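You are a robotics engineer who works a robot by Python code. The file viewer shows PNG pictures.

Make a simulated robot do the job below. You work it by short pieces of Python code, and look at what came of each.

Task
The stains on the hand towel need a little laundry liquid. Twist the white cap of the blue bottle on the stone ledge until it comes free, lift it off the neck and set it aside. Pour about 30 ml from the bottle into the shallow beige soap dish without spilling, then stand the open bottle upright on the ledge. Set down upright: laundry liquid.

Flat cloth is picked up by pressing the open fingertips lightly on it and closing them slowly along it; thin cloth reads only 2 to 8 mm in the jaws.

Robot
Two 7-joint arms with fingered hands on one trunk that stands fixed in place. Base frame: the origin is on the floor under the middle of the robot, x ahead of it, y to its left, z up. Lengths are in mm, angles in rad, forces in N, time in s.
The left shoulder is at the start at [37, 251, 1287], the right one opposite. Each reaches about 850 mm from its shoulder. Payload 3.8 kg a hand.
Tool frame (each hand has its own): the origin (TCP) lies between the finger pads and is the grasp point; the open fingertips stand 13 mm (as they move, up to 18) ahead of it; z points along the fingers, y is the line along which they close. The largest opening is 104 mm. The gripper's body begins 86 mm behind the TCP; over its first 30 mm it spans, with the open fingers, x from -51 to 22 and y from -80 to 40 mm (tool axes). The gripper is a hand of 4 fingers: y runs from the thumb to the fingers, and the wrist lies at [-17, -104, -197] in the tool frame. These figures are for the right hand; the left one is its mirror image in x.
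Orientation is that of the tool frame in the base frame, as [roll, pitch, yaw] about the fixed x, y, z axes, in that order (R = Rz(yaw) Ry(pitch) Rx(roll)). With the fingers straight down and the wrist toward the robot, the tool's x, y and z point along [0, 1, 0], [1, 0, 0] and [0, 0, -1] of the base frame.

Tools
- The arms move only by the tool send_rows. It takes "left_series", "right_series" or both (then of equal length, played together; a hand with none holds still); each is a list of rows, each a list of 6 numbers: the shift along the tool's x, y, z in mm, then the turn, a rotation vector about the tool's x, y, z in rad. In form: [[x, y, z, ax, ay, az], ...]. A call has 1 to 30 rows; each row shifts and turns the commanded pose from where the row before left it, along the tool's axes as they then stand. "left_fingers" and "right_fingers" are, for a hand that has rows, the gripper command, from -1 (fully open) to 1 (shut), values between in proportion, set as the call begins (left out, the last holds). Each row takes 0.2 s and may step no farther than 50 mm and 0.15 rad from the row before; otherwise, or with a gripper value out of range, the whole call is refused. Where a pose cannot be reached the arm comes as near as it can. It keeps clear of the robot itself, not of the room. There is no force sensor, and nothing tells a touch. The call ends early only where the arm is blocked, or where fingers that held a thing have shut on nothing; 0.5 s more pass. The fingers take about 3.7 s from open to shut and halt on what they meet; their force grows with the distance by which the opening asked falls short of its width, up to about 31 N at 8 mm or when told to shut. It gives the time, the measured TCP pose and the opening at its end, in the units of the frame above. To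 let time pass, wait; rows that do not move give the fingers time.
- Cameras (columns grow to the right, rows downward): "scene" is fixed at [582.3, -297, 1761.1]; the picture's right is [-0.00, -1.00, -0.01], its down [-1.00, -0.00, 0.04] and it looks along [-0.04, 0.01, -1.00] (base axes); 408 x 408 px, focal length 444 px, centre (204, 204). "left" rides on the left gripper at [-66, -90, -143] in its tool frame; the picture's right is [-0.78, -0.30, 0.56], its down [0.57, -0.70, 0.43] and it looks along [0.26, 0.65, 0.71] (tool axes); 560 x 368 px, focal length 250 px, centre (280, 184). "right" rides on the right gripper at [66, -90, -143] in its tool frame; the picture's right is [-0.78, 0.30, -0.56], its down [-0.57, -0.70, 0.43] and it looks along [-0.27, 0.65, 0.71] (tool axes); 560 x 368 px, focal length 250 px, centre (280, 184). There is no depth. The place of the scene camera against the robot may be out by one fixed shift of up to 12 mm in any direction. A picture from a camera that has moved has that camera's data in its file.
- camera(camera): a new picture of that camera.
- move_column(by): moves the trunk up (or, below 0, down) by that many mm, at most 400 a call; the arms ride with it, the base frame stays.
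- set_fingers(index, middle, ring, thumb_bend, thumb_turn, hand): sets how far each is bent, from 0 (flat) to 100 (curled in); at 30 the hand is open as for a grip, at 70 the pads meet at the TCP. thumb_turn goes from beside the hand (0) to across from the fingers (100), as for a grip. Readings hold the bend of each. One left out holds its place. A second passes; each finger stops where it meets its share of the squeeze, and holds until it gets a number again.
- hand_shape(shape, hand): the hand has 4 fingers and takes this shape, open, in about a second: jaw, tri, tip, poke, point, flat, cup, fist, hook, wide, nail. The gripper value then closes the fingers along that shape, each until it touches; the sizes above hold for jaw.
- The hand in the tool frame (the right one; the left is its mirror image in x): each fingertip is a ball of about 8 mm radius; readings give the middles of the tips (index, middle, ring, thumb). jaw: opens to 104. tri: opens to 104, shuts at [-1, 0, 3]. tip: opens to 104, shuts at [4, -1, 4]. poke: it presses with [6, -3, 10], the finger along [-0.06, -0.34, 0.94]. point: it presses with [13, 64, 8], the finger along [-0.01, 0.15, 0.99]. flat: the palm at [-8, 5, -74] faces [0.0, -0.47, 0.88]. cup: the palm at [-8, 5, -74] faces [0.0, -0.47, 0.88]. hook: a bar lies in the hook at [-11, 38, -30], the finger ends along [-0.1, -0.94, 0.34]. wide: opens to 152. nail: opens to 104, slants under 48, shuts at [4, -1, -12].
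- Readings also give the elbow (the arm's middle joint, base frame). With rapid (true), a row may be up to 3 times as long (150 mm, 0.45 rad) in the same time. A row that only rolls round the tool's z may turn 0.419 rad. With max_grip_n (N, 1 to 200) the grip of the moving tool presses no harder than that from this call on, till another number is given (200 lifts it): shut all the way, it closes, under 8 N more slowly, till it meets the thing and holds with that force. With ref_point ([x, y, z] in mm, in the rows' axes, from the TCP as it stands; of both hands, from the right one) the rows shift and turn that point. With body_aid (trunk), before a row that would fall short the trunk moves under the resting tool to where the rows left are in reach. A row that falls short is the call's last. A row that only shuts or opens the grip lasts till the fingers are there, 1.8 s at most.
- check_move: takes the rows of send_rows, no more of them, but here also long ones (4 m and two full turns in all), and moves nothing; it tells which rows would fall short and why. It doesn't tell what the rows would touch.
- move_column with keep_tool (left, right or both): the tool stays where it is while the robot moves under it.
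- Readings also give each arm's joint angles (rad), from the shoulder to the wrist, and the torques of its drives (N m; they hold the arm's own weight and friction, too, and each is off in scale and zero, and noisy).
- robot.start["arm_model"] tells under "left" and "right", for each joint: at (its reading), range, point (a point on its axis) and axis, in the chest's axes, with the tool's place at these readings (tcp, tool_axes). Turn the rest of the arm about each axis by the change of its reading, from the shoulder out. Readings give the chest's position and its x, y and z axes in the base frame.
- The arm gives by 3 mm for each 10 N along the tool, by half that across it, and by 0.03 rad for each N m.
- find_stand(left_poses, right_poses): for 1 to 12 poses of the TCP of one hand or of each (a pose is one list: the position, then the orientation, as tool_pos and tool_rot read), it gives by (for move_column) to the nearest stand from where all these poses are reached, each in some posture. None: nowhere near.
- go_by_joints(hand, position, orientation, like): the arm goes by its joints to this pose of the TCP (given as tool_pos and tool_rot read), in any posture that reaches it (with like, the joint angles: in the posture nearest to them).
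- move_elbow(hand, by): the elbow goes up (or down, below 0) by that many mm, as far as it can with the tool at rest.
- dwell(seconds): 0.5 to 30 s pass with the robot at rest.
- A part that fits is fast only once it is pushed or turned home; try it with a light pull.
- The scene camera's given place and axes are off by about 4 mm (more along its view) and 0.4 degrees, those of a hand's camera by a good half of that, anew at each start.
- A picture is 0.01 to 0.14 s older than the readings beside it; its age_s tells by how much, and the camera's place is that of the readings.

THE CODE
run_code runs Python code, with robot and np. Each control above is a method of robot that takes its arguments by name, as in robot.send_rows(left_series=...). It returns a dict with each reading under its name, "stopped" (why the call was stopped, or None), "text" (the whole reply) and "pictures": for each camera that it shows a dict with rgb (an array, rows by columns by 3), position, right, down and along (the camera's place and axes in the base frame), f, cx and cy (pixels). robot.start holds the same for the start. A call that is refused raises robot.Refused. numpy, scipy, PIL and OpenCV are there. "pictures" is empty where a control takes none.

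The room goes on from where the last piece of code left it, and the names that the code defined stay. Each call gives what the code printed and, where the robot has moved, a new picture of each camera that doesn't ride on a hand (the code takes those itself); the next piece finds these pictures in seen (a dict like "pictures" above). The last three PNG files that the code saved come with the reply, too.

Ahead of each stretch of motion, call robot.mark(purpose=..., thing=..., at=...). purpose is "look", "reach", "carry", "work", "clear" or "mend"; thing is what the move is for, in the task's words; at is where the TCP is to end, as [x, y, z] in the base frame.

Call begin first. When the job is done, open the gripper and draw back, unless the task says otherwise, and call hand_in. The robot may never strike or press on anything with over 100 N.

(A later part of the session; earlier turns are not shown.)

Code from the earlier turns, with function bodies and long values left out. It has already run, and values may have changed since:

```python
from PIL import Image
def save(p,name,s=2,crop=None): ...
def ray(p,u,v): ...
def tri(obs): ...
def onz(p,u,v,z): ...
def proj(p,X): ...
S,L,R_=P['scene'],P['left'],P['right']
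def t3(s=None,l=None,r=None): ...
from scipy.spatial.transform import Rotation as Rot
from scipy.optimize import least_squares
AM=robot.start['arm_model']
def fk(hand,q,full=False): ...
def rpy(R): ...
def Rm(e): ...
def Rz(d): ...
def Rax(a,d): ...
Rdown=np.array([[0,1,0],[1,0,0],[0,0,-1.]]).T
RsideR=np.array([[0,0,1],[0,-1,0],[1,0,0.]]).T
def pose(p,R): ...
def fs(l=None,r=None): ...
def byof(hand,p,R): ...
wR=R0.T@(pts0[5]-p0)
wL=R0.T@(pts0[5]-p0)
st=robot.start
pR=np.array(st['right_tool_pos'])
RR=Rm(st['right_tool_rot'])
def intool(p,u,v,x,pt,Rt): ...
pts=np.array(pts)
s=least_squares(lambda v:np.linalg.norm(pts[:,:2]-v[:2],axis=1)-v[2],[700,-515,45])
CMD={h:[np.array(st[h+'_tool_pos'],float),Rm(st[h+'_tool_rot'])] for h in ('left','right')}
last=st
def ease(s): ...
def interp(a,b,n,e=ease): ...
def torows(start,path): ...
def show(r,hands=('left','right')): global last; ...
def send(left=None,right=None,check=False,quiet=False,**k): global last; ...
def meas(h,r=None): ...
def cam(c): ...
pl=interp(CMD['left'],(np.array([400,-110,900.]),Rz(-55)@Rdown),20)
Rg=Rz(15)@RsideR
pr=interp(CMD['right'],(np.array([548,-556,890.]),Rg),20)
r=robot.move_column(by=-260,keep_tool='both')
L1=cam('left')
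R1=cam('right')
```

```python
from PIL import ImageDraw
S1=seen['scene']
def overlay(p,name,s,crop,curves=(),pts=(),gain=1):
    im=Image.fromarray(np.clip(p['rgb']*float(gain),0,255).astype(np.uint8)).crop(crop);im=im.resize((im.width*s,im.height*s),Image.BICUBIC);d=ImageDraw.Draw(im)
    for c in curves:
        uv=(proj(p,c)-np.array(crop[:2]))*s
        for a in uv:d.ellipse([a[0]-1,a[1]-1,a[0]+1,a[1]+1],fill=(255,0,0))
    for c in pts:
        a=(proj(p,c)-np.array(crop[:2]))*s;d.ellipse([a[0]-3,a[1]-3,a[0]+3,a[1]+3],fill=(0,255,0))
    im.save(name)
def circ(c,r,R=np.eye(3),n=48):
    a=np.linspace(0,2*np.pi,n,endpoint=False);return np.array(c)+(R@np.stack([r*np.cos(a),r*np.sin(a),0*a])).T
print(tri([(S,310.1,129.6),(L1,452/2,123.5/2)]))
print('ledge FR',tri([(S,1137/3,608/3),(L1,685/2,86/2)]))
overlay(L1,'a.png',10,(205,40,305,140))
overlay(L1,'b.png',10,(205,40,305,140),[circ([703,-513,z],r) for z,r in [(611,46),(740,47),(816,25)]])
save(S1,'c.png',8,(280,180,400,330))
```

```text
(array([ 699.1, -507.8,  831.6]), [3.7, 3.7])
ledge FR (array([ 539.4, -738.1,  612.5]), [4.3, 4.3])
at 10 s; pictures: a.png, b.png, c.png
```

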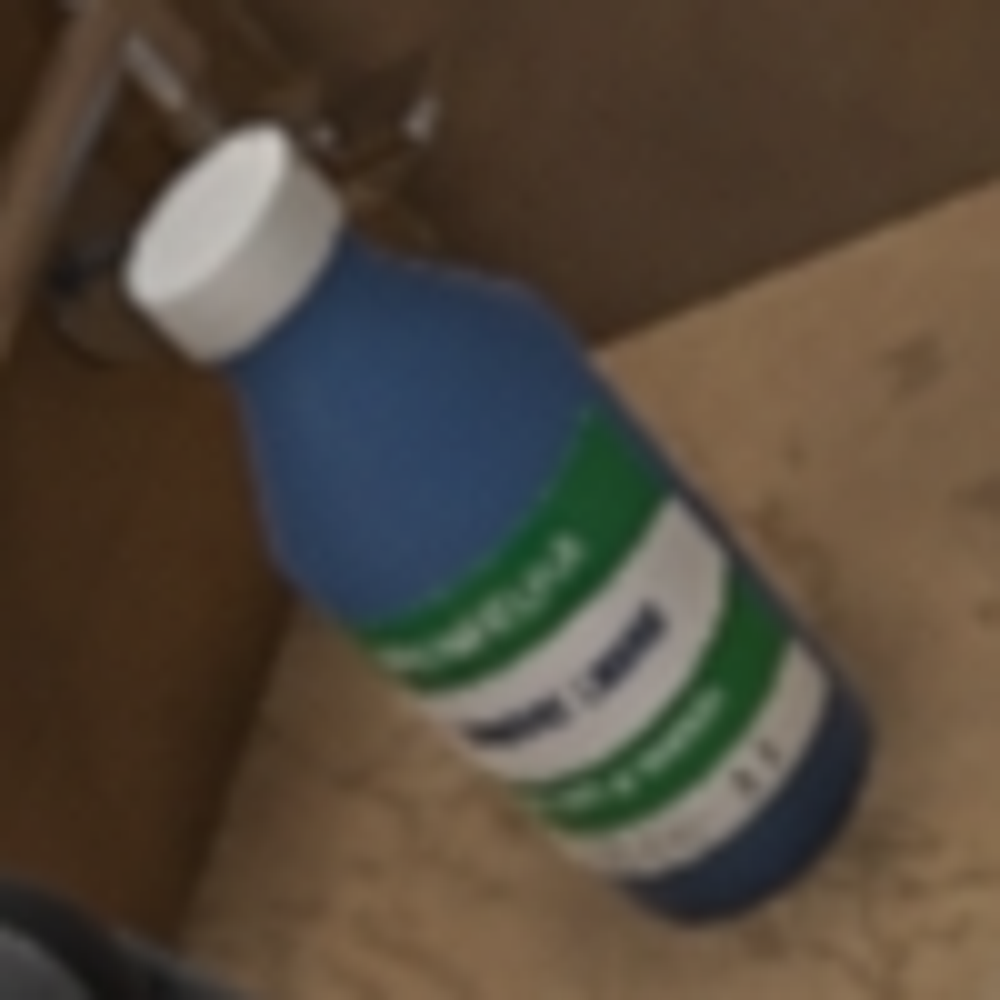

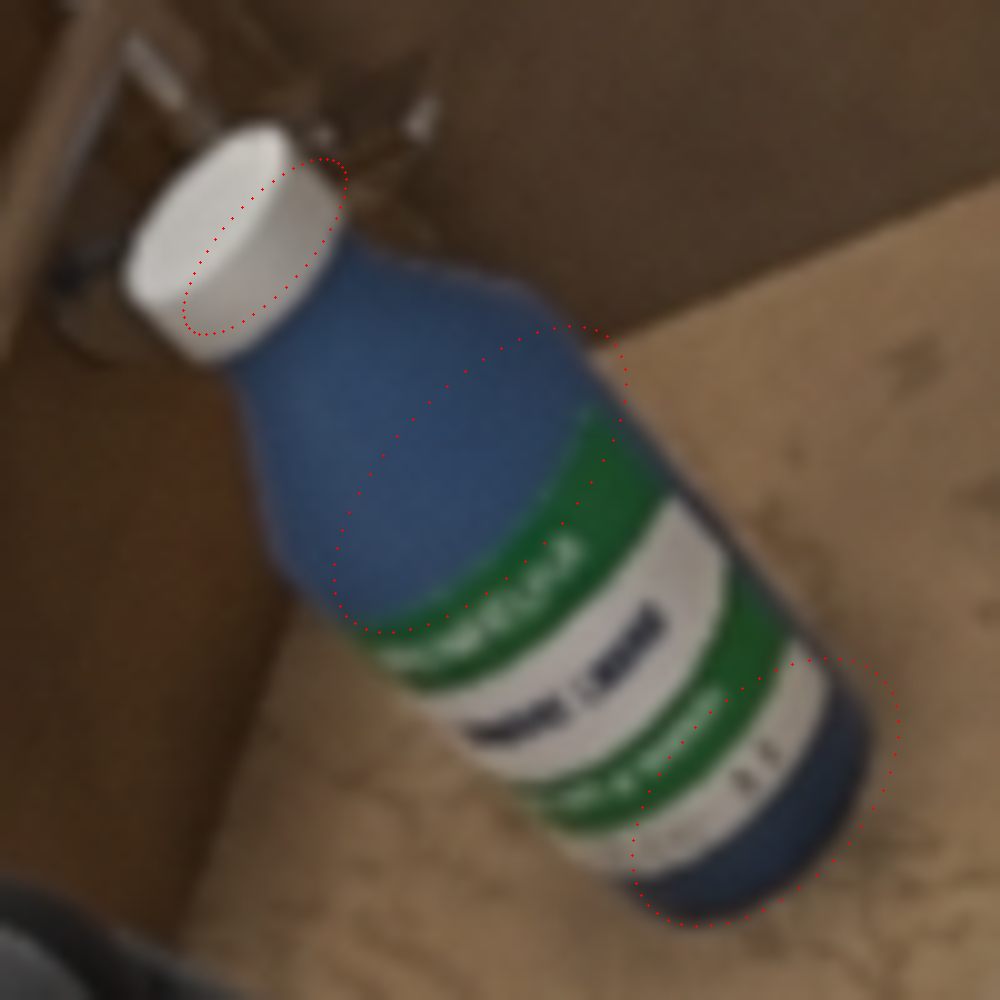

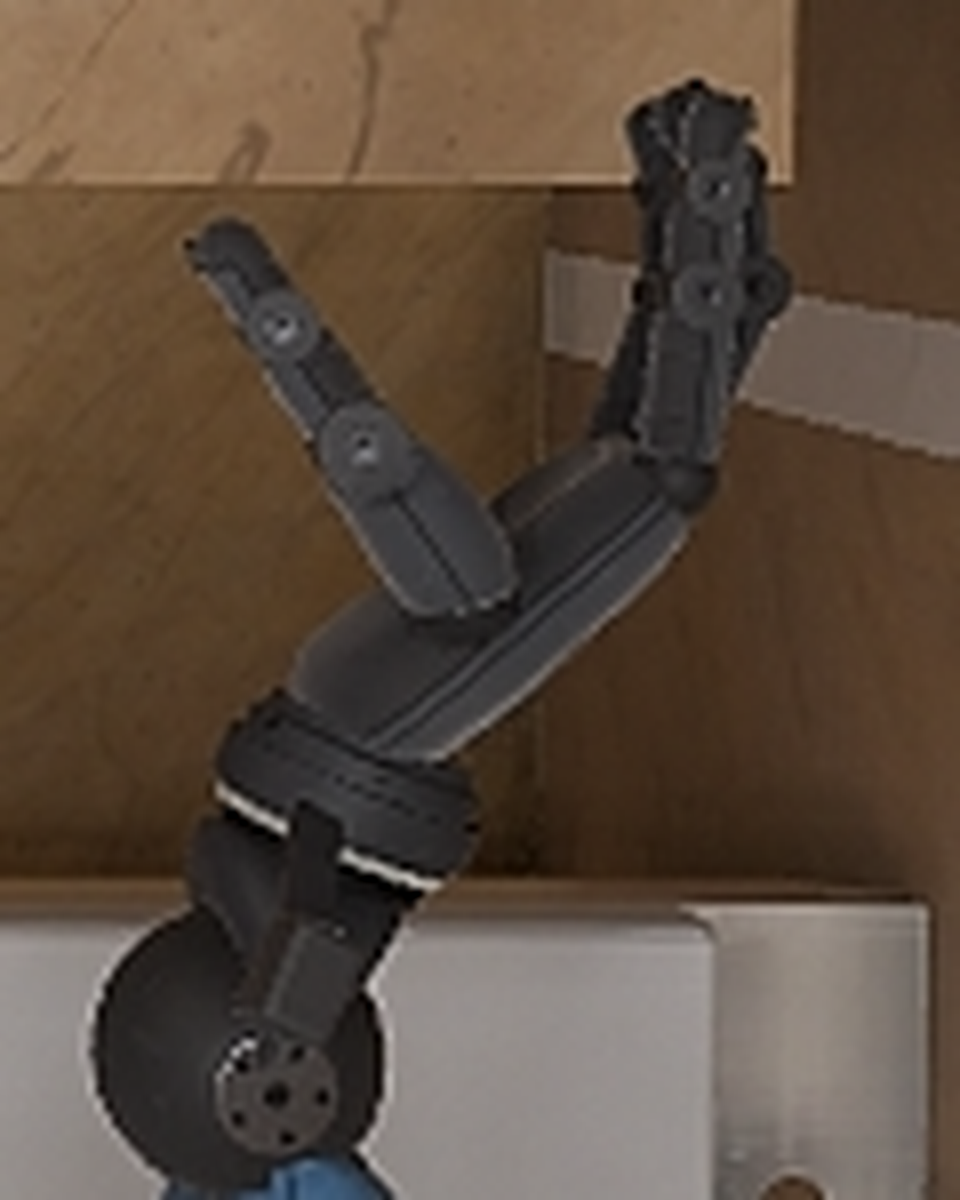

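```python
r1=last
pt,Rt=meas('right');tips=np.array(last['right_fingertips'])
print('tips proj',proj(S1,pt+tips@Rt.T),'seen',(367.5,194),(308.5,211))
for n,u,v,x in [('idx tip',700,112,12),('dip',718,186,20),('pip',708,292,20),('mcp',685,480,15),('palm',610,440,5),('palm',540,470,5),('crotch',495,515,5),('thenar',440,455,0),('th mcp',362,447,10),('th ip',282,324,8),('th tip',228,248,0)]:
    print(n,intool(S1,280+u/8,180+v/8,x,pt,Rt))
def chest(by):
    x=np.interp(-by,[0,260,300,400,438],[19.2,95.5,113,153,168]);s=0.0461+(x-19.2)/375
    return np.array([x,-2,1288+by]),Rax([0,1,0],np.degrees(np.arcsin(s)))
def chest_now(r=None):
    r=r or last;return np.array(r['chest position']),np.array(r['chest axes']).T
def fkb(h,q,C):
    p,R,pts,_=fk(h,q,True);return C[0]+C[1]@p,C[1]@R,C[0]+pts@C[1].T
print(fkb('left',last['left_joint angles'],chest_now())[0],fkb('left',last['left_joint angles'],chest_now())[2].round())
def ik(h,p,R,C,q0,ez=None,reg=0.02):
    rg=np.array(AM[h]['range']);q0=np.clip(q0,rg[:,0]+1e-4,rg[:,1]-1e-4)
    def f(q):
        a,B,pts=fkb(h,q,C)
        o=list(a-p)+list(300*Rot.from_matrix(B@R.T).as_rotvec())+list(reg*(q-q0))
        if ez is not None:o.append(0.01*(pts[3][2]-ez))
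        return o
    s=least_squares(f,q0,bounds=(rg[:,0],rg[:,1]))
    return s.x,np.linalg.norm(s.fun[:6]),fkb(h,s.x,C)[2]
def dbox(X,lo,hi):
    return np.linalg.norm(np.maximum(np.maximum(np.array(lo)-X,X-np.array(hi)),0),axis=-1)
SINK=([450,-8,0],[950,800,866])
def armclear(pts,box=SINK):
    s=np.linspace(0,1,20)[:,None]
    X=np.vstack([pts[1]+(pts[3]-pts[1])*s,pts[3]+(pts[4]-pts[3])*s,pts[4]+(pts[5]-pts[4])*s]);return dbox(X,*box).min()
q=np.array(last['left_joint angles'])
for ez in range(870,1260,40):
    q,e,pts=ik('left',*CMD['left'],chest_now(),q,ez);print(ez,q.round(2),round(e,1),pts[3].round(),armclear(pts).round())
```

```text
tips proj [[369.99268163 193.12757158]
 [366.24039166 192.33716461]
 [362.38490256 193.9737995 ]
 [309.28962495 209.51198524]] seen (367.5, 194) (308.5, 211)
idx tip [12. 54.  3.]
dip [ 20.  51. -15.]
pip [ 20.  42. -39.]
mcp [ 15.  28. -82.]
palm [  5.  16. -70.]
palm [  5.  -3. -73.]
crotch [  5. -16. -81.]
thenar [  0. -24. -64.]
th mcp [ 10. -44. -56.]
th ip [  8. -55. -22.]
th tip [  0. -62.  -2.]
[ 395.93048159 -108.27910618  903.67950071] [[ 113.  181. 1025.]
 [ 113.  250. 1025.]
 [ 192.  233.  972.]
 [ 384.  170.  867.]
 [ 389.  100.  938.]
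 [ 349.  -14. 1100.]
 [ 368.  -41. 1056.]]
870 [ 1.25 -0.16 -0.89  2.08  0.73 -1.98  0.58] 0.0 [388. 177. 870.] 62.0
910 [ 1.41 -0.04 -1.01  2.08  0.88 -1.83  0.73] 0.0 [413. 211. 910.] 57.0
950 [ 1.55  0.04 -1.11  2.08  0.99 -1.69  0.83] 0.0 [428. 235. 950.] 87.0
990 [ 1.68  0.09 -1.22  2.08  1.08 -1.56  0.92] 0.0 [435. 253. 990.] 125.0
1030 [ 1.81  0.13 -1.33  2.08  1.15 -1.42  0.98] 0.0 [ 437.  265. 1030.] 165.0
1070 [ 1.95  0.16 -1.44  2.08  1.21 -1.29  1.04] 0.0 [ 433.  272. 1070.] 204.0
1110 [ 2.09  0.17 -1.55  2.08  1.27 -1.15  1.09] 0.0 [ 425.  275. 1110.] 242.0
1150 [ 2.23  0.16 -1.67  2.08  1.32 -1.01  1.13] 0.0 [ 411.  274. 1150.] 250.0
1190 [ 2.38  0.14 -1.79  2.08  1.38 -0.85  1.18] 0.0 [ 391.  267. 1190.] 250.0
1230 [ 2.54  0.09 -1.92  2.08  1.44 -0.67  1.22] 0.0 [ 364.  253. 1230.] 250.0
at 10 s; pictures: none, as the robot has not moved
```

```python
def sweep(site,by,ez,yaws):
    C=chest(by);out={}
    for seq in ([y for y in yaws if y<=-55][::-1],[y for y in yaws if y>-55]):
        q=np.array([1.95,0.16,-1.44,2.08,1.21,-1.29,1.04])
        for y in seq:
            q,e,pts=ik('left',np.array(site,float),Rz(y)@Rdown,C,q,ez);out[y]=(q,e,pts)
    for y in yaws:
        q,e,pts=out[y];print('  ',y,q.round(2),'e',round(e,1),'elb',pts[3].round(),'wr',pts[5].round(),'d',np.linalg.norm(pts[5]-pts[1]).round(),'clr',armclear(pts).round())
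for site,by in (([592,-150,822],-420),([592,-110,822],-420)):
    print(site,by);sweep(site,by,1020,[-170,-150,-130,-100,-70,-40,-10,10,30,50])
for site,by in (([575,-250,625],-420),([575,-200,625],-420),([575,-150,625],-420)):
    print(site,by);sweep(site,by,1020,[-100,-70,-50,-30,-10,10])
```

```text
[592, -150, 822] -420
   -170 [ 2.32 -0.4  -1.57  0.44  2.41 -1.96 -1.9 ] e 48.1 elb [449.  97. 947.] wr [ 659. -105. 1014.] d 618.0 clr 78.0
   -150 [ 2.31 -0.4  -1.57  0.39  2.45 -1.84 -1.64] e 23.6 elb [450.  97. 946.] wr [ 670.  -92. 1015.] d 620.0 clr 77.0
   -130 [ 2.42 -0.35 -1.96  0.49  2.86 -1.6  -1.42] e 0.0 elb [450. 114. 969.] wr [ 672.  -81. 1019.] d 616.0 clr 96.0
   -100 [ 2.57 -0.09 -1.96  1.07  2.74 -1.04 -0.86] e 0.0 elb [ 454.  194. 1020.] wr [ 627.  -50. 1019.] d 563.0 clr 132.0
   -70 [ 2.54  0.03 -1.78  1.37  2.1  -0.87  0.06] e 0.0 elb [ 459.  231. 1020.] wr [ 572.  -46. 1019.] d 518.0 clr 130.0
   -40 [ 2.53  0.   -1.69  1.49  1.62 -1.06  0.88] e 0.0 elb [ 458.  222. 1020.] wr [ 523.  -70. 1019.] d 497.0 clr 130.0
   -10 [ 2.54 -0.13 -1.65  1.43  1.48 -1.39  1.42] e 0.0 elb [ 451.  181. 1020.] wr [ 492. -115. 1019.] d 508.0 clr 133.0
   10 [ 2.56 -0.25 -1.67  1.29  1.51 -1.58  1.68] e 0.0 elb [ 438.  144. 1020.] wr [ 486. -152. 1019.] d 531.0 clr 138.0
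   30 [ 2.61 -0.39 -1.75  1.08  1.65 -1.72  1.89] e 0.0 elb [ 417.  101. 1020.] wr [ 493. -188. 1019.] d 563.0 clr 147.0
   50 [ 2.46 -0.4  -1.57  1.01  1.48 -2.    2.15] e 23.3 elb [435.  97. 984.] wr [ 504. -192. 1018.] d 572.0 clr 114.0
[592, -110, 822] -420
   -170 [ 2.38 -0.4  -1.88  0.39  2.69 -2.01 -2.01] e 27.0 elb [447.  99. 956.] wr [ 674.  -87. 1016.] d 620.0 clr 86.0
   -150 [ 2.31 -0.4  -1.58  0.29  2.43 -1.95 -1.7 ] e 3.8 elb [450.  97. 945.] wr [ 687.  -69. 1018.] d 622.0 clr 76.0
   -130 [ 2.48 -0.17 -1.97  0.79  2.86 -1.49 -1.42] e 0.0 elb [462. 170. 993.] wr [ 672.  -41. 1019.] d 595.0 clr 110.0
   -100 [ 2.55  0.05 -1.91  1.22  2.65 -1.03 -0.83] e 0.0 elb [ 459.  238. 1020.] wr [ 627.  -10. 1019.] d 543.0 clr 130.0
   -70 [ 2.54  0.15 -1.77  1.49  2.07 -0.87  0.06] e 0.0 elb [ 459.  271. 1020.] wr [ 572.   -6. 1019.] d 496.0 clr 130.0
   -40 [ 2.53  0.13 -1.68  1.61  1.61 -1.06  0.88] e 0.0 elb [ 459.  262. 1020.] wr [ 523.  -30. 1019.] d 472.0 clr 130.0
   -10 [ 2.53  0.   -1.63  1.58  1.45 -1.41  1.44] e 0.0 elb [ 458.  222. 1020.] wr [ 492.  -75. 1019.] d 480.0 clr 130.0
   10 [ 2.54 -0.11 -1.64  1.46  1.47 -1.61  1.72] e 0.0 elb [ 452.  185. 1020.] wr [ 486. -112. 1019.] d 501.0 clr 132.0
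   30 [ 2.56 -0.24 -1.68  1.28  1.56 -1.77  1.95] e 0.0 elb [ 439.  147. 1020.] wr [ 493. -148. 1019.] d 532.0 clr 137.0
   50 [ 2.61 -0.38 -1.8   1.05  1.75 -1.87  2.14] e 0.0 elb [ 419.  105. 1020.] wr [ 512. -179. 1019.] d 567.0 clr 146.0
[575, -250, 625] -420
   -100 [ 2.17 -0.4  -2.06  0.84  2.57 -0.8  -0.88] e 0.0 elb [463. 100. 893.] wr [ 610. -150.  822.] d 590.0 clr 4.0
   -70 [ 2.39 -0.4  -2.22  1.18  2.24 -0.41  0.08] e 0.0 elb [451. 103. 951.] wr [ 555. -146.  822.] d 549.0 clr 32.0
   -50 [ 2.38 -0.4  -2.13  1.26  1.59 -0.57  0.95] e 0.0 elb [451. 101. 950.] wr [ 521. -159.  822.] d 536.0 clr 35.0
   -30 [ 2.23 -0.4  -1.94  1.25  1.26 -0.97  1.35] e 0.0 elb [459.  99. 914.] wr [ 493. -183.  822.] d 538.0 clr 18.0
   -10 [ 1.87 -0.4  -1.57  1.22  0.8  -1.48  1.47] e 11.2 elb [460.  97. 823.] wr [ 475. -201.  821.] d 542.0 clr 0.0
   10 [ 1.87 -0.4  -1.57  1.24  0.8  -1.65  1.77] e 40.0 elb [460.  97. 822.] wr [ 468. -202.  821.] d 539.0 clr 0.0
[575, -200, 625] -420
   -100 [ 2.33 -0.29 -2.23  1.11  2.86 -0.65 -1.03] e 0.0 elb [471. 137. 939.] wr [ 610. -100.  822.] d 558.0 clr 7.0
   -70 [ 2.58 -0.38 -2.41  1.39  2.86 -0.22 -0.38] e 0.0 elb [ 435.  112. 1000.] wr [555. -96. 822.] d 514.0 clr 30.0
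   -50 [ 2.61 -0.4  -2.35  1.48  1.69 -0.29  1.09] e 0.0 elb [ 427.  105. 1008.] wr [ 521. -109.  822.] d 499.0 clr 40.0
   -30 [ 2.55 -0.4  -2.23  1.48  1.45 -0.64  1.56] e 0.0 elb [433. 103. 995.] wr [ 493. -133.  822.] d 498.0 clr 46.0
   -10 [ 2.39 -0.4  -2.06  1.4   1.35 -1.06  1.77] e 0.0 elb [448. 101. 956.] wr [ 475. -165.  822.] d 513.0 clr 39.0
   10 [ 1.94 -0.4  -1.63  1.24  0.9  -1.68  1.8 ] e 0.4 elb [462.  97. 839.] wr [ 469. -201.  822.] d 539.0 clr 0.0
[575, -150, 625] -420
   -100 [ 2.38 -0.14 -2.25  1.31  2.86 -0.58 -1.08] e 0.0 elb [478. 181. 958.] wr [610. -50. 822.] d 528.0 clr 0.0
   -70 [ 2.61 -0.26 -2.43  1.56  2.86 -0.15 -0.45] e 0.0 elb [ 443.  150. 1017.] wr [555. -46. 822.] d 482.0 clr 1.0
   -50 [ 2.62 -0.25 -2.34  1.65  1.38 -0.3   1.31] e 0.0 elb [ 441.  150. 1020.] wr [521. -59. 822.] d 464.0 clr 8.0
   -30 [ 2.63 -0.31 -2.29  1.67  1.32 -0.57  1.7 ] e 0.0 elb [ 433.  132. 1020.] wr [493. -83. 822.] d 461.0 clr 23.0
   -10 [ 2.65 -0.4  -2.26  1.61  1.48 -0.79  1.92] e 0.0 elb [ 420.  104. 1018.] wr [ 475. -115.  822.] d 473.0 clr 46.0
   10 [ 2.48 -0.4  -2.12  1.48  1.49 -1.18  2.07] e 0.0 elb [440. 101. 978.] wr [ 469. -152.  822.] d 498.0 clr 46.0
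at 10 s; pictures: none, as the robot has not moved
```

```python
res=[]
for by in (-300,-330,-360,-390,-420):
  C=chest(by);best=[]
  for y in (-110,-140,-170,-200,-230,-260):
    for yaw in (-60,-40,-20,0,20):
        q,e,pts=ik('left',np.array([572,y,626.]),Rz(yaw)@Rdown,C,np.array([2.3,-0.3,-2.0,1.3,1.4,-0.7,1.5]),1100)
        if e<0.3:best.append((armclear(pts).round(),y,yaw,q.round(2),pts[3].round(),np.linalg.norm(pts[5]-pts[1]).round()))
  best.sort(key=lambda a:-a[0]);print(by)
  for b in best[:6]:print('   ',*b)
for site,by in (([590,-130,822],-360),([470,-130,822],-340)):
    print(site,by);sweep(site,by,1040,[-150,-130,-100,-70,-40,-10,10,30,50])
```

```text
-300
    44.0 -110 20 [ 2.   -0.4  -2.3   1.28  1.31 -1.17  2.19] [ 419.  104. 1002.] 533.0
    44.0 -140 0 [ 2.03 -0.4  -2.33  1.31  1.21 -0.96  2.  ] [ 418.  105. 1010.] 528.0
    43.0 -170 -20 [ 2.04 -0.4  -2.36  1.28  1.16 -0.72  1.75] [ 418.  105. 1011.] 533.0
    40.0 -200 -40 [ 2.   -0.4  -2.37  1.17  1.26 -0.48  1.32] [ 419.  105. 1000.] 549.0
    39.0 -170 0 [ 1.88 -0.4  -2.17  1.17  1.11 -1.1   1.86] [418. 102. 970.] 550.0
    39.0 -200 -20 [ 1.9  -0.4  -2.2   1.14  1.11 -0.85  1.58] [418. 102. 973.] 554.0
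-330
    46.0 -110 20 [ 2.15 -0.4  -2.28  1.37  1.38 -1.17  2.22] [ 426.  104. 1004.] 517.0
    46.0 -140 0 [ 2.18 -0.4  -2.31  1.4   1.27 -0.96  2.03] [ 425.  104. 1012.] 512.0
    44.0 -170 -20 [ 2.19 -0.4  -2.34  1.38  1.21 -0.73  1.78] [ 425.  105. 1014.] 517.0
    42.0 -170 0 [ 2.04 -0.4  -2.17  1.27  1.19 -1.1   1.91] [429. 102. 974.] 534.0
    42.0 -200 -40 [ 2.15 -0.4  -2.35  1.28  1.29 -0.49  1.38] [ 427.  105. 1004.] 533.0
    42.0 -200 -20 [ 2.05 -0.4  -2.2   1.25  1.17 -0.86  1.63] [429. 102. 977.] 538.0
-360
    47.0 -110 20 [ 2.3  -0.4  -2.26  1.45  1.46 -1.17  2.24] [ 430.  103. 1006.] 503.0
    47.0 -140 0 [ 2.33 -0.4  -2.28  1.48  1.34 -0.96  2.04] [ 428.  104. 1013.] 498.0
    45.0 -170 -20 [ 2.33 -0.4  -2.31  1.46  1.27 -0.72  1.8 ] [ 428.  105. 1015.] 502.0
    44.0 -170 0 [ 2.18 -0.4  -2.15  1.35  1.27 -1.11  1.94] [437. 102. 976.] 521.0
    44.0 -200 -20 [ 2.2  -0.4  -2.19  1.33  1.24 -0.86  1.67] [436. 102. 980.] 524.0
    43.0 -200 -40 [ 2.3  -0.4  -2.33  1.37  1.34 -0.48  1.41] [ 431.  105. 1006.] 518.0
-390
    48.0 -110 20 [ 2.44 -0.4  -2.23  1.52  1.54 -1.16  2.24] [ 430.  103. 1006.] 491.0
    48.0 -140 0 [ 2.47 -0.4  -2.25  1.55  1.42 -0.95  2.04] [ 427.  103. 1013.] 485.0
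    46.0 -170 -20 [ 2.48 -0.4  -2.29  1.53  1.35 -0.71  1.8 ] [ 427.  104. 1015.] 489.0
    45.0 -170 0 [ 2.33 -0.4  -2.13  1.42  1.35 -1.1   1.95] [440. 102. 977.] 509.0
    45.0 -200 -20 [ 2.35 -0.4  -2.17  1.4   1.32 -0.86  1.68] [439. 102. 981.] 512.0
    44.0 -200 -40 [ 2.45 -0.4  -2.31  1.44  1.41 -0.47  1.42] [ 431.  105. 1007.] 505.0
-420
    49.0 -110 20 [ 2.6  -0.4  -2.2   1.57  1.63 -1.14  2.23] [ 426.  103. 1006.] 480.0
    49.0 -140 0 [ 2.63 -0.4  -2.22  1.6   1.52 -0.93  2.03] [ 422.  103. 1013.] 475.0
    47.0 -170 -20 [ 2.63 -0.4  -2.26  1.58  1.45 -0.69  1.79] [ 422.  104. 1014.] 478.0
    47.0 -170 0 [ 2.48 -0.4  -2.11  1.48  1.44 -1.09  1.95] [440. 101. 977.] 499.0
    47.0 -200 -20 [ 2.49 -0.4  -2.15  1.46  1.41 -0.84  1.69] [439. 102. 981.] 502.0
    45.0 -200 -40 [ 2.6  -0.4  -2.29  1.5   1.51 -0.46  1.4 ] [ 427.  104. 1006.] 494.0
[590, -130, 822] -360
   -150 [ 2.12 -0.4  -1.57  0.33  2.33 -1.83 -1.75] e 17.5 elb [435.  97. 974.] wr [ 672.  -79. 1018.] d 621.0 clr 109.0
   -130 [ 2.27 -0.29 -2.05  0.59  2.86 -1.49 -1.51] e 0.0 elb [ 444.  134. 1008.] wr [ 670.  -61. 1019.] d 610.0 clr 138.0
   -100 [ 2.35 -0.03 -1.92  1.12  2.58 -0.98 -0.88] e 0.0 elb [ 453.  214. 1040.] wr [ 625.  -30. 1019.] d 556.0 clr 154.0
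   -70 [ 2.33  0.09 -1.79  1.42  1.95 -0.81  0.06] e 0.0 elb [ 455.  249. 1040.] wr [ 570.  -26. 1019.] d 509.0 clr 154.0
   -40 [ 2.33  0.06 -1.72  1.55  1.46 -1.01  0.91] e 0.0 elb [ 455.  241. 1040.] wr [ 521.  -50. 1019.] d 484.0 clr 156.0
   -10 [ 2.33 -0.06 -1.69  1.51  1.32 -1.35  1.47] e 0.0 elb [ 451.  200. 1040.] wr [ 490.  -95. 1019.] d 492.0 clr 161.0
   10 [ 2.34 -0.18 -1.7   1.39  1.36 -1.56  1.74] e 0.0 elb [ 443.  164. 1040.] wr [ 484. -132. 1019.] d 514.0 clr 164.0
   30 [ 2.36 -0.31 -1.74  1.2   1.47 -1.71  1.96] e 0.0 elb [ 428.  124. 1040.] wr [ 491. -168. 1019.] d 546.0 clr 169.0
   50 [ 2.2  -0.4  -1.57  0.99  1.3  -2.    2.14] e 7.3 elb [429.  97. 997.] wr [ 507. -191. 1019.] d 573.0 clr 132.0
[470, -130, 822] -340
   -150 [ 2.25 -0.13 -1.8   1.17  2.63 -1.37 -1.48] e 0.0 elb [ 447.  180. 1040.] wr [ 569.  -92. 1019.] d 549.0 clr 162.0
   -130 [ 2.24  0.   -1.75  1.38  2.49 -1.11 -1.1 ] e 0.0 elb [ 453.  221. 1040.] wr [ 550.  -61. 1019.] d 515.0 clr 158.0
   -100 [ 2.23  0.13 -1.69  1.66  2.08 -0.85 -0.33] e 0.0 elb [ 455.  264. 1040.] wr [ 505.  -30. 1019.] d 462.0 clr 154.0
   -70 [ 2.23  0.16 -1.64  1.86  1.52 -0.91  0.59] e 0.0 elb [ 454.  272. 1040.] wr [ 450.  -26. 1019.] d 418.0 clr 154.0
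   -40 [ 2.22  0.07 -1.59  1.93  1.24 -1.24  1.29] e 0.0 elb [ 455.  243. 1040.] wr [ 401.  -50. 1019.] d 401.0 clr 161.0
   -10 [ 2.23 -0.09 -1.56  1.86  1.23 -1.6   1.78] e 0.0 elb [ 449.  192. 1040.] wr [ 370.  -95. 1019.] d 419.0 clr 166.0
   10 [ 2.23 -0.2  -1.56  1.74  1.31 -1.79  2.06] e 0.0 elb [ 440.  157. 1040.] wr [ 364. -132. 1019.] d 446.0 clr 168.0
   30 [ 2.25 -0.31 -1.58  1.57  1.43 -1.93  2.32] e 0.0 elb [ 428.  125. 1040.] wr [ 371. -168. 1019.] d 481.0 clr 172.0
   50 [ 2.28 -0.4  -1.62  1.37  1.6  -2.01  2.56] e 0.0 elb [ 413.   98. 1043.] wr [ 390. -199. 1019.] d 517.0 clr 177.0
at 10 s; pictures: none, as the robot has not moved
```

```python
from scipy.optimize import minimize
rgL=np.array(AM['left']['range'])
for by in (-330,-420):
  C=chest(by)
  for tilt in (10,20,30,45,60):
   for q0 in ([2.3,-0.3,-2.0,1.3,1.4,-0.7,1.5],[1.0,-0.3,-1.0,1.3,0.4,-1.2,1.0]):
    def obj(q): return -armclear(fkb('left',q,C)[2])/100
    cons=[{'type':'eq','fun':lambda q:(fkb('left',q,C)[0][2]-626)/100},{'type':'ineq','fun':lambda q:(fkb('left',q,C)[0][0]-570)/100},{'type':'ineq','fun':lambda q:(-90-fkb('left',q,C)[0][1])/100},
      {'type':'ineq','fun':lambda q:-fkb('left',q,C)[1][2,2]-np.cos(np.radians(tilt))}]
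    s=minimize(obj,q0,bounds=[(a+.03,b-.03) for a,b in rgL],constraints=cons,method='SLSQP',options={'maxiter':80})
    p,R,pts=fkb('left',s.x,C);print(by,tilt,s.success,round(-s.fun*100),p.round(),'up in tool',R[2].round(2),s.x.round(2),pts[3].round(),pts[5].round())
```

```text
-330 10 True 50 [ 570. -126.  626.] up in tool [ 0.03 -0.17 -0.98] [ 2.15 -0.37 -2.27  1.29  1.54 -1.02  1.87] [ 430.  112. 1005.] [ 500. -126.  838.]
-330 10 True 77 [ 570. -125.  626.] up in tool [-0.03  0.17 -0.98] [ 0.77 -0.37 -0.91  1.48 -0.58 -1.61  1.  ] [282. 111. 696.] [ 432. -125.  801.]
-330 20 True 51 [ 570. -126.  626.] up in tool [ 0.1  -0.27 -0.96] [ 2.13 -0.37 -2.27  1.19  1.68 -0.97  1.43] [431. 112. 999.] [ 523. -126.  844.]
-330 20 True 104 [ 570. -133.  626.] up in tool [-0.05  0.34 -0.94] [ 0.67 -0.37 -0.95  1.49 -0.79 -1.47  1.06] [255. 111. 683.] [ 403. -133.  775.]
-330 30 True 51 [ 570. -126.  626.] up in tool [ 0.1  -0.27 -0.96] [ 2.13 -0.37 -2.27  1.19  1.68 -0.97  1.43] [431. 112. 999.] [ 523. -126.  844.]
-330 30 True 127 [ 570. -137.  626.] up in tool [-0.08  0.49 -0.87] [ 0.58 -0.37 -0.98  1.46 -1.03 -1.33  1.17] [229. 110. 674.] [ 380. -139.  743.]
-330 45 True 51 [ 570. -126.  626.] up in tool [ 0.1  -0.27 -0.96] [ 2.13 -0.37 -2.27  1.19  1.68 -0.97  1.43] [431. 112. 999.] [ 523. -126.  844.]
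-330 45 True 152 [ 570. -151.  626.] up in tool [-0.11  0.7  -0.71] [ 0.52 -0.37 -1.02  1.33 -1.37 -1.19  1.44] [211. 109. 669.] [ 356. -151.  690.]
-330 60 True 51 [ 570. -126.  626.] up in tool [ 0.1  -0.27 -0.96] [ 2.13 -0.37 -2.27  1.19  1.68 -0.97  1.43] [431. 112. 999.] [ 523. -126.  844.]
-330 60 True 160 [ 570. -148.  626.] up in tool [ 0.13  0.86 -0.5 ] [ 0.47 -0.37 -1.    1.18 -1.78 -1.1   1.5 ] [199. 110. 666.] [ 347. -148.  637.]
-420 10 True 53 [ 570. -127.  626.] up in tool [ 0.03 -0.17 -0.98] [ 2.58 -0.37 -2.22  1.49  1.79 -1.    1.87] [ 432.  112. 1005.] [ 500. -127.  838.]
-420 10 True 53 [570. -95. 626.] up in tool [-0.03  0.17 -0.98] [ 0.92 -0.37 -0.92  1.8  -0.58 -1.91  0.83] [329. 111. 611.] [432. -95. 801.]
-420 20 True 54 [ 570. -128.  626.] up in tool [ 0.1  -0.28 -0.95] [ 2.56 -0.37 -2.24  1.39  1.95 -0.95  1.41] [435. 112. 999.] [ 525. -128.  845.]
-420 20 True 83 [ 570. -104.  626.] up in tool [-0.05  0.34 -0.94] [ 0.8  -0.37 -0.99  1.81 -0.78 -1.74  0.85] [297. 110. 595.] [ 403. -104.  775.]
-420 30 True 54 [ 570. -128.  626.] up in tool [ 0.1  -0.28 -0.95] [ 2.56 -0.37 -2.24  1.39  1.95 -0.95  1.41] [435. 112. 999.] [ 525. -128.  845.]
-420 30 True 111 [ 570. -114.  626.] up in tool [-0.08  0.49 -0.87] [ 0.69 -0.37 -1.03  1.79 -0.99 -1.55  0.91] [264. 109. 582.] [ 380. -114.  743.]
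-420 45 True 54 [ 570. -128.  626.] up in tool [ 0.1  -0.28 -0.95] [ 2.56 -0.37 -2.24  1.39  1.95 -0.95  1.41] [435. 112. 999.] [ 525. -128.  845.]
-420 45 True 143 [ 570. -132.  626.] up in tool [-0.11  0.7  -0.71] [ 0.55 -0.37 -1.07  1.69 -1.32 -1.29  1.1 ] [223. 109. 573.] [ 356. -132.  690.]
-420 60 True 54 [ 570. -128.  626.] up in tool [ 0.1  -0.28 -0.95] [ 2.56 -0.37 -2.24  1.39  1.95 -0.95  1.41] [435. 112. 999.] [ 525. -128.  845.]
-420 60 True 159 [ 570. -145.  626.] up in tool [-0.14  0.85 -0.5 ] [ 0.47 -0.37 -1.05  1.54 -1.71 -1.12  1.43] [202. 109. 571.] [ 347. -145.  633.]
at 10 s; pictures: none, as the robot has not moved
```

```python
def swivel_ik(h,p,R,C,q0,sw):
    # sw: 0 = elbow lowest, + = outward and up
    rg=np.array(AM[h]['range']);w=p+R@(wL if h=='left' else wR);sh=fkb(h,q0,C)[2][1]
    u=(w-sh)/np.linalg.norm(w-sh);dn=np.array([0,0,-1.])+u*u[2];dn/=np.linalg.norm(dn);o=np.cross(u,dn)*(1 if h=='left' else -1)
    def f(q):
        a,B,pts=fkb(h,q,C);e=pts[3]-sh
        return list(a-p)+list(300*Rot.from_matrix(B@R.T).as_rotvec())+[100*(np.arctan2(e@o,e@dn)-np.radians(sw))]
    s=least_squares(f,q0);q=s.x
    return q,np.linalg.norm(s.fun),fkb(h,q,C)[2],min((q-rg[:,0]).min(),(rg[:,1]-q).min())
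def table(site,by,yaws,sws=(-20,0,20,40,60,80,100)):
    print(site,by,sws)
    for y in yaws:
        q=np.array([1.2,-0.2,-0.9,1.3,0.3,-1.6,0.5]);o=[]
        for sw in sws:
            q,e,pts,m=swivel_ik('left',np.array(site,float),Rz(y)@Rdown,chest(by),q,sw)
            o.append('%4d/%4d%s'%(armclear(pts),pts[3][2],' ' if e<.5 and m>0 else 'x'))
        print('  ',y,int(np.linalg.norm(pts[5]-pts[1])),*o)
for by in (-260,-300):
    table([585,-130,822],by,[-120,-100,-70,-40,-10,20,40])
    table([500,-150,822],by,[-140,-120,-100,-70,-40,-10,20,40])
    for y in (-120,-160):table([568,y,626],by,[-20,0,20,40],(-40,-20,0,20,40,60))
```

```text
[585, -130, 822] -260 (-20, 0, 20, 40, 60, 80, 100)
   -120 615  106/ 977x  103/ 974x  106/ 977x  115/ 985   128/ 997   145/1012   155/1029 
   -100 578   63/ 913x   54/ 906x   57/ 913    72/ 933    99/ 963   135/1001   154/1041 
   -70 529   53/ 867x   34/ 857x   30/ 867    44/ 895    77/ 939   127/ 992   153/1049 
   -40 502   71/ 848x   49/ 837x   33/ 848    40/ 880    69/ 929   124/ 989   156/1052 
   -10 507   98/ 851x   69/ 841x   49/ 851    48/ 883    73/ 931   125/ 989   162/1052 
   20 543  123/ 878x   89/ 869x   65/ 878x   66/ 904    90/ 945   131/ 994   167/1047 
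   40 578  133/ 912x  102/ 905x   82/ 912x   84/ 932x  106/ 963x  137/1001   168/1041 
[500, -150, 822] -260 (-20, 0, 20, 40, 60, 80, 100)
   -140 589   77/ 927x   68/ 921x   71/ 927x   84/ 944   107/ 971   138/1003   160/1038 
   -120 554   63/ 887x   46/ 879x   44/ 887    58/ 912    88/ 950   131/ 996   158/1045 
   -100 517   65/ 858x   44/ 848x   32/ 858    42/ 888    73/ 934   125/ 991   156/1051 
   -70 471   85/ 830x   63/ 818x   43/ 830    38/ 865    61/ 919   120/ 985   156/1056 
   -40 451  119/ 819x   92/ 806x   68/ 819    49/ 856    59/ 913   118/ 983   160/1058 
   -10 464  154/ 826x  121/ 814x   89/ 826x   65/ 862    67/ 917   121/ 985   169/1056 
   20 506  179/ 851x  141/ 840x  102/ 851x   80/ 882x   86/ 930x  129/ 989   174/1052 
   40 542  185/ 877x  146/ 868x  110/ 877x   91/ 904x  103/ 944x  136/ 994x  176/1047x
[568, -120, 626] -260 (-40, -20, 0, 20, 40, 60)
   -20 523   50/ 798x   41/ 771x   28/ 761    14/ 771     2/ 798     0/ 839 
   0 537   83/ 806x   72/ 780x   57/ 771x   39/ 780    22/ 805     8/ 844 
   20 562  109/ 822x   96/ 800x   77/ 793x   56/ 800    35/ 822    19/ 855 
   40 594  121/ 852x  106/ 836x   87/ 831x   67/ 836x   47/ 852x   31/ 875x
[568, -160, 626] -260 (-40, -20, 0, 20, 40, 60)
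   -20 548   82/ 813x   70/ 789x   53/ 780x   34/ 789    16/ 813     2/ 849 
   0 564  112/ 824x   98/ 802x   79/ 795x   58/ 802    37/ 824    20/ 856 
   20 590  132/ 847x  117/ 831x   97/ 826x   76/ 831x   55/ 847x   38/ 872x
   40 622  109/ 919x   98/ 919x   91/ 919x   89/ 919x   88/ 919x   88/ 919x
[585, -130, 822] -300 (-20, 0, 20, 40, 60, 80, 100)
   -120 601   67/ 926x   61/ 921x   64/ 926    76/ 940    96/ 961   121/ 987   149/1015 
   -100 565   37/ 878x   24/ 871x   24/ 878    38/ 901    70/ 936   112/ 978   153/1024 
   -70 516   33/ 838x   10/ 828x    3/ 838    14/ 868    49/ 915   105/ 971   153/1031 
   -40 489   55/ 822x   30/ 810x   10/ 822    12/ 855    40/ 906   102/ 968   155/1035 
   -10 496   88/ 826x   52/ 814x   28/ 826x   22/ 858    44/ 908   103/ 969   158/1034 
   20 533  115/ 851x   75/ 841x   43/ 851x   42/ 879x   61/ 921   108/ 973   160/1029 
   40 567  123/ 881x   87/ 874x   60/ 881x   61/ 904x   82/ 937x  117/ 979   158/1023 
[500, -150, 822] -300 (-20, 0, 20, 40, 60, 80, 100)
   -140 577   53/ 891x   41/ 884x   40/ 891x   52/ 912    78/ 943   115/ 981   155/1021 
   -120 541   43/ 857x   22/ 848x   17/ 857    27/ 884    59/ 924   109/ 975   155/1028 
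   -100 504   47/ 831x   23/ 820x    8/ 831    13/ 862    45/ 911   104/ 970   155/1033 
   -70 459   73/ 805x   46/ 793x   23/ 805    12/ 841    32/ 897    99/ 965   155/1038 
   -40 440  110/ 796x   78/ 783x   50/ 796    26/ 834    29/ 892    98/ 964   158/1040 
   -10 455  148/ 803x  111/ 790x   73/ 803x   44/ 840x   37/ 896    99/ 965   163/1038 
   20 498  174/ 827x  133/ 816x   88/ 827x   60/ 859x   57/ 908x  105/ 969x  165/1034 
   40 534  179/ 852x  138/ 842x   96/ 852x   71/ 879x   76/ 922x  114/ 974x  164/1029x
[568, -120, 626] -300 (-40, -20, 0, 20, 40, 60)
   -20 496   52/ 761x   41/ 730x   27/ 720    11/ 730     0/ 761     0/ 808 
   0 511   84/ 769x   73/ 739x   55/ 729x   34/ 739    14/ 769     0/ 813 
   20 538  112/ 784x   97/ 758x   74/ 749x   49/ 758    25/ 783     7/ 823 
   40 571  127/ 807x  108/ 787x   84/ 780x   57/ 787x   32/ 807    12/ 839 
[568, -160, 626] -300 (-40, -20, 0, 20, 40, 60)
   -20 523   84/ 775x   71/ 747x   51/ 737x   28/ 747     8/ 775     0/ 818 
   0 540  114/ 785x   99/ 759x   77/ 750x   51/ 759    26/ 785     7/ 824 
   20 567  137/ 805x  118/ 783x   94/ 776x   66/ 783x   40/ 805x   19/ 837 
   40 601  141/ 840x  123/ 826x  101/ 821x   78/ 826x   56/ 839x   39/ 860x
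at 10 s; pictures: none, as the robot has not moved
```

```python
def adj(p,d):
    # d: shift(3) and turn(3) in the camera's own axes
    A=np.stack([p['right'],p['down'],p['along']],1);B=A@Rot.from_rotvec(d[3:]).as_matrix()
    q=dict(p);q['position']=np.array(p['position'])+A@d[:3];q['right'],q['down'],q['along']=B.T;return q
V={'S':(S,0),'L':(L,1),'R':(R_,2),'L1':(L1,1),'R1':(R1,2)}
F=[{'S':(285/3,609/3),'L':(708/2,427/2),'R':(141/2,172/2)},
{'S':(281/3,127/3),'L':(587/2,232/2),'R':(372/2,52/2)},
{'S':(459/3,233/3),'L':(671/2,145/2),'R':(459/2,96/2)},
{'S':(191/3,750/3),'L':(627/2,404/2)},{'S':(183/3,8/3),'L':(477/2,118/2)},
{'S':(1137/3,608/3),'L1':(685/2,86/2)},
{'L':(989/2,419/2),'R':(343/2,497/2),'L1':(766/2,459/2)},
{'R':(861/2,208/2),'L1':(330/2,17/2),'R1':(388/2,381/2)},
{'L1':(201/2,231/2),'R1':(83/2,180/2)},
{'S':(310.1,129.6),'L1':(205+20.8,40+21.4)}]
for f in F: print(tri([(V[k][0],*uv) for k,uv in f.items()]))
save(S,'a.png',12,(160,110,216,162));save(R_,'b.png',14,(195,88,247,140));save(L,'c.png',14,(372,72,436,126))
```

```text
(array([535.3,  -9.5, 614.5]), [3.6, 1.9, 1.9])
(array([946.9,  -9.6, 608.1]), [4.2, 2.9, 1.6])
(array([ 831.9, -170.5,  717.7]), [0.8, 1.6, 1.7])
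(array([449.5,  -4.6, 865.9]), [0.1, 0.1])
(array([946.7,  -1.2, 858.7]), [2.6, 2.6])
(array([ 539.4, -738.1,  612.5]), [4.3, 4.3])
(array([ 572.9, -382.8,  -23.2]), [1.8, 4.1, 4.6])
(array([ 846.9, -629.9,  950.9]), [2.1, 1.5, 1.3])
(array([ 598.7, -385.6, 1014.2]), [173.4, 173.4])
(array([ 698.9, -507.7,  832.5]), [3.6, 3.6])
at 10 s; pictures: a.png, b.png, c.png
```

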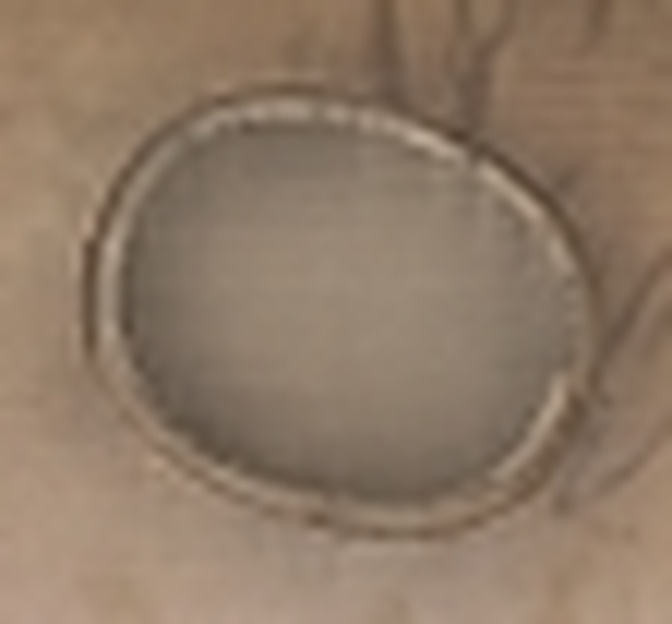

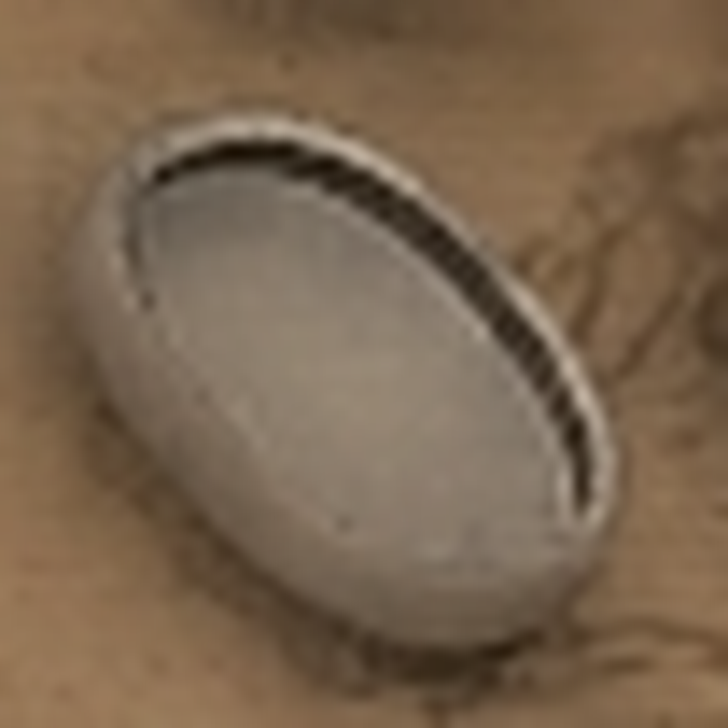

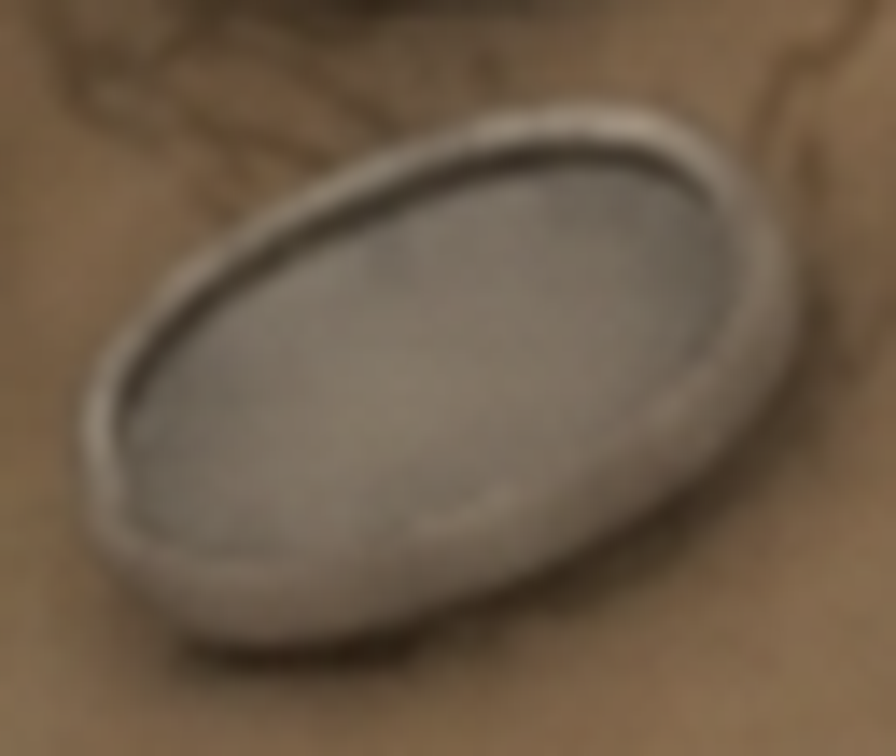

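```python
F.pop(8)
def BA(F,extra=None):
    X0=np.array([tri([(V[k][0],*uv) for k,uv in f.items()])[0] for f in F])
    sg=np.array([[4,4,6,.005,.005,.005],[1.5,1.5,2,.003,.003,.003],[1.5,1.5,2,.003,.003,.003]])
    keys=[k for k in V if V[k][1]>0]
    def f(v):
        D=v[:18].reshape(3,6)*sg;E=v[18:18+6*len(keys)].reshape(-1,6)*np.array([.5,.5,.5,.001,.001,.001]);X=v[18+6*len(keys):].reshape(-1,3);o=list(v[:18+6*len(keys)])
        cams={k:adj(p,D[i]+(E[keys.index(k)] if i else 0)) for k,(p,i) in V.items()}
        for x,ft in zip(X,F):
            for k,uv in ft.items():o+=list((proj(cams[k],x)-uv)/0.6)
        o+=[X[0,2]-X[1,2],X[0,2]-X[5,2],X[3,2]-X[4,2],X[6,2]/2]
        o+=list((proj(cams['S'],thumbS)-(308.5,211))/1.0)
        if extra:o+=extra(cams,X)
        return o
    s=least_squares(f,np.r_[np.zeros(18+6*len(keys)),X0.ravel()],loss='soft_l1')
    return s.x[:18].reshape(3,6)*sg,s.x[18+6*len(keys):].reshape(-1,3),s
thumbS=pt+Rt@tips[3]
D,X,s=BA(F);print(D.round(4),X.round(1),s.cost)
def sil(p,u,v,c,ax=np.array([0,0,1.])):
    o,d=ray(p,u,v);n=np.cross(d,ax);n/=np.linalg.norm(n);r=(o-c)@n
    t=np.linalg.lstsq(np.stack([d,-ax],1),c-o,rcond=None)[0];return r,t[1]
La=adj(L1,D[1]);c=np.array([*X[-1][:2],0])
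for u,v in [(128,280),(190,355),(232,380),(252,470),(275,565),(360,650),(520,805),(650,905),(283,130),(343,205),(355,235),(400,255),(525,287),(600,365),(720,515),(860,700)]:
    print((u,v),np.round(sil(La,205+u/10,40+v/10,c),1))
```

```text
[[-2.4945e+00 -2.0042e+00  1.9426e+00  2.6000e-03  3.9000e-03 -1.4000e-03]
 [ 6.0530e-01 -4.6780e-01 -1.2605e+00  3.0000e-03  0.0000e+00  1.5000e-03]
 [-1.0800e-01 -1.8650e-01  1.5128e+00  2.8000e-03  9.0000e-04  1.4000e-03]] [[ 539.5   -9.6  611.1]
 [ 949.4  -10.9  610.8]
 [ 835.  -171.7  718.1]
 [ 453.5   -4.6  860.9]
 [ 948.2   -3.8  860.7]
 [ 541.4 -742.5  611. ]
 [ 567.6 -379.3   -0. ]
 [ 843.5 -629.8  952.3]
 [ 701.3 -510.5  832.6]] 12.250562639344171
(128, 280) [-24.  836.1]
(190, 355) [-25.9 815.1]
(232, 380) [-23.  804.1]
(252, 470) [-34.5 786.6]
(275, 565) [-46.9 767.1]
(360, 650) [-47.4 735.6]
(520, 805) [-47.4 670.5]
(650, 905) [-42.1 616.1]
(283, 130) [ 23.4 833.2]
(343, 205) [ 22.6 812.6]
(355, 235) [ 20.2 806. ]
(400, 255) [ 24.9 795.4]
(525, 287) [ 42.1 769.3]
(600, 365) [ 44. 742.]
(720, 515) [ 43.2 689. ]
(860, 700) [ 40.5 615.7]
at 10 s; pictures: none, as the robot has not moved
```

```python
def bez(a,ctrl,b,n,e=ease):
    Ps=[np.array(a[0],float)]+[np.array(c,float) for c in ctrl]+[np.array(b[0],float)]
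    w=Rot.from_matrix(a[1].T@b[1]).as_rotvec();out=[]
    for i in range(1,n+1):
        s=e(i/n);Q=Ps
        while len(Q)>1:Q=[Q[j]*(1-s)+Q[j+1]*s for j in range(len(Q)-1)]
        out.append((Q[0],a[1]@Rot.from_rotvec(w*s).as_matrix()))
    return out
B0=np.array([702,-510,705.])
pre=B0-45*Rg[:,2]
robot.mark(purpose='reach',thing='blue bottle of laundry liquid',at=list(B0))
r=robot.hand_shape(shape='wide',hand='right');print(r['right_fingertips'])
path=bez(CMD['right'],[B0-130*Rg[:,2]+[0,0,10]],(pre,Rg),12)
r=send(right=path)
L2=cam('left');R2=cam('right');S2=cam('scene')
PROF=[(0,42),(5,45),(80,45),(157,45),(191,21.5),(201,24.3),(222,24.3)]
def bottle(base,R=np.eye(3),prof=PROF): return [circ(np.array(base)+R[:,2]*z,r,R) for z,r in prof]
bb=bottle([702,-510,611])
overlay(adj(R2,D[2]),'r.png',2,(0,0,560,368),bb);overlay(adj(L2,D[1]),'l.png',5,(200,0,400,150),bb,gain=1.3);overlay(adj(S2,D[0]),'s.png',8,(250,100,350,210),bb)
```

```text
[[15.1, 82.2, -14.3], [-10.8, 83.5, -12.2], [-36.5, 81.8, -15.5], [-0.3, -80.9, -10.5]]
t 13.6 stopped None chest [97.4, -0.9, 1028.0]
left [398.7, -109.6, 900.8] err [-1.3  0.4  0.8] [0.004 0.    0.001] w 103.6 bend [30.0, 30.0, 30.0, 30.0, 98.0] 
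   q [1.234, -0.185, -0.873, 2.094, 0.707, -2.023, 0.567] elb [383.7, 171.5, 866.9] 
   tq [8.8, -3.88, 5.74, 2.02, -0.35, 0.65, -0.01]
right [659.8, -521.0, 706.3] err [1.3 0.6 1.3] [-0.001 -0.003 -0.001] w 151.2 bend [13.0, 16.0, 12.0, 0.0, 96.0] 
   q [0.351, 0.251, 0.4, 1.384, 1.712, -0.045, 0.049] elb [172.1, -338.4, 718.0] 
   tq [8.2, 6.97, 1.17, 6.9, -0.07, 0.12, -0.1]
at 14 s; pictures: scene, r.png, l.png, s.png
```

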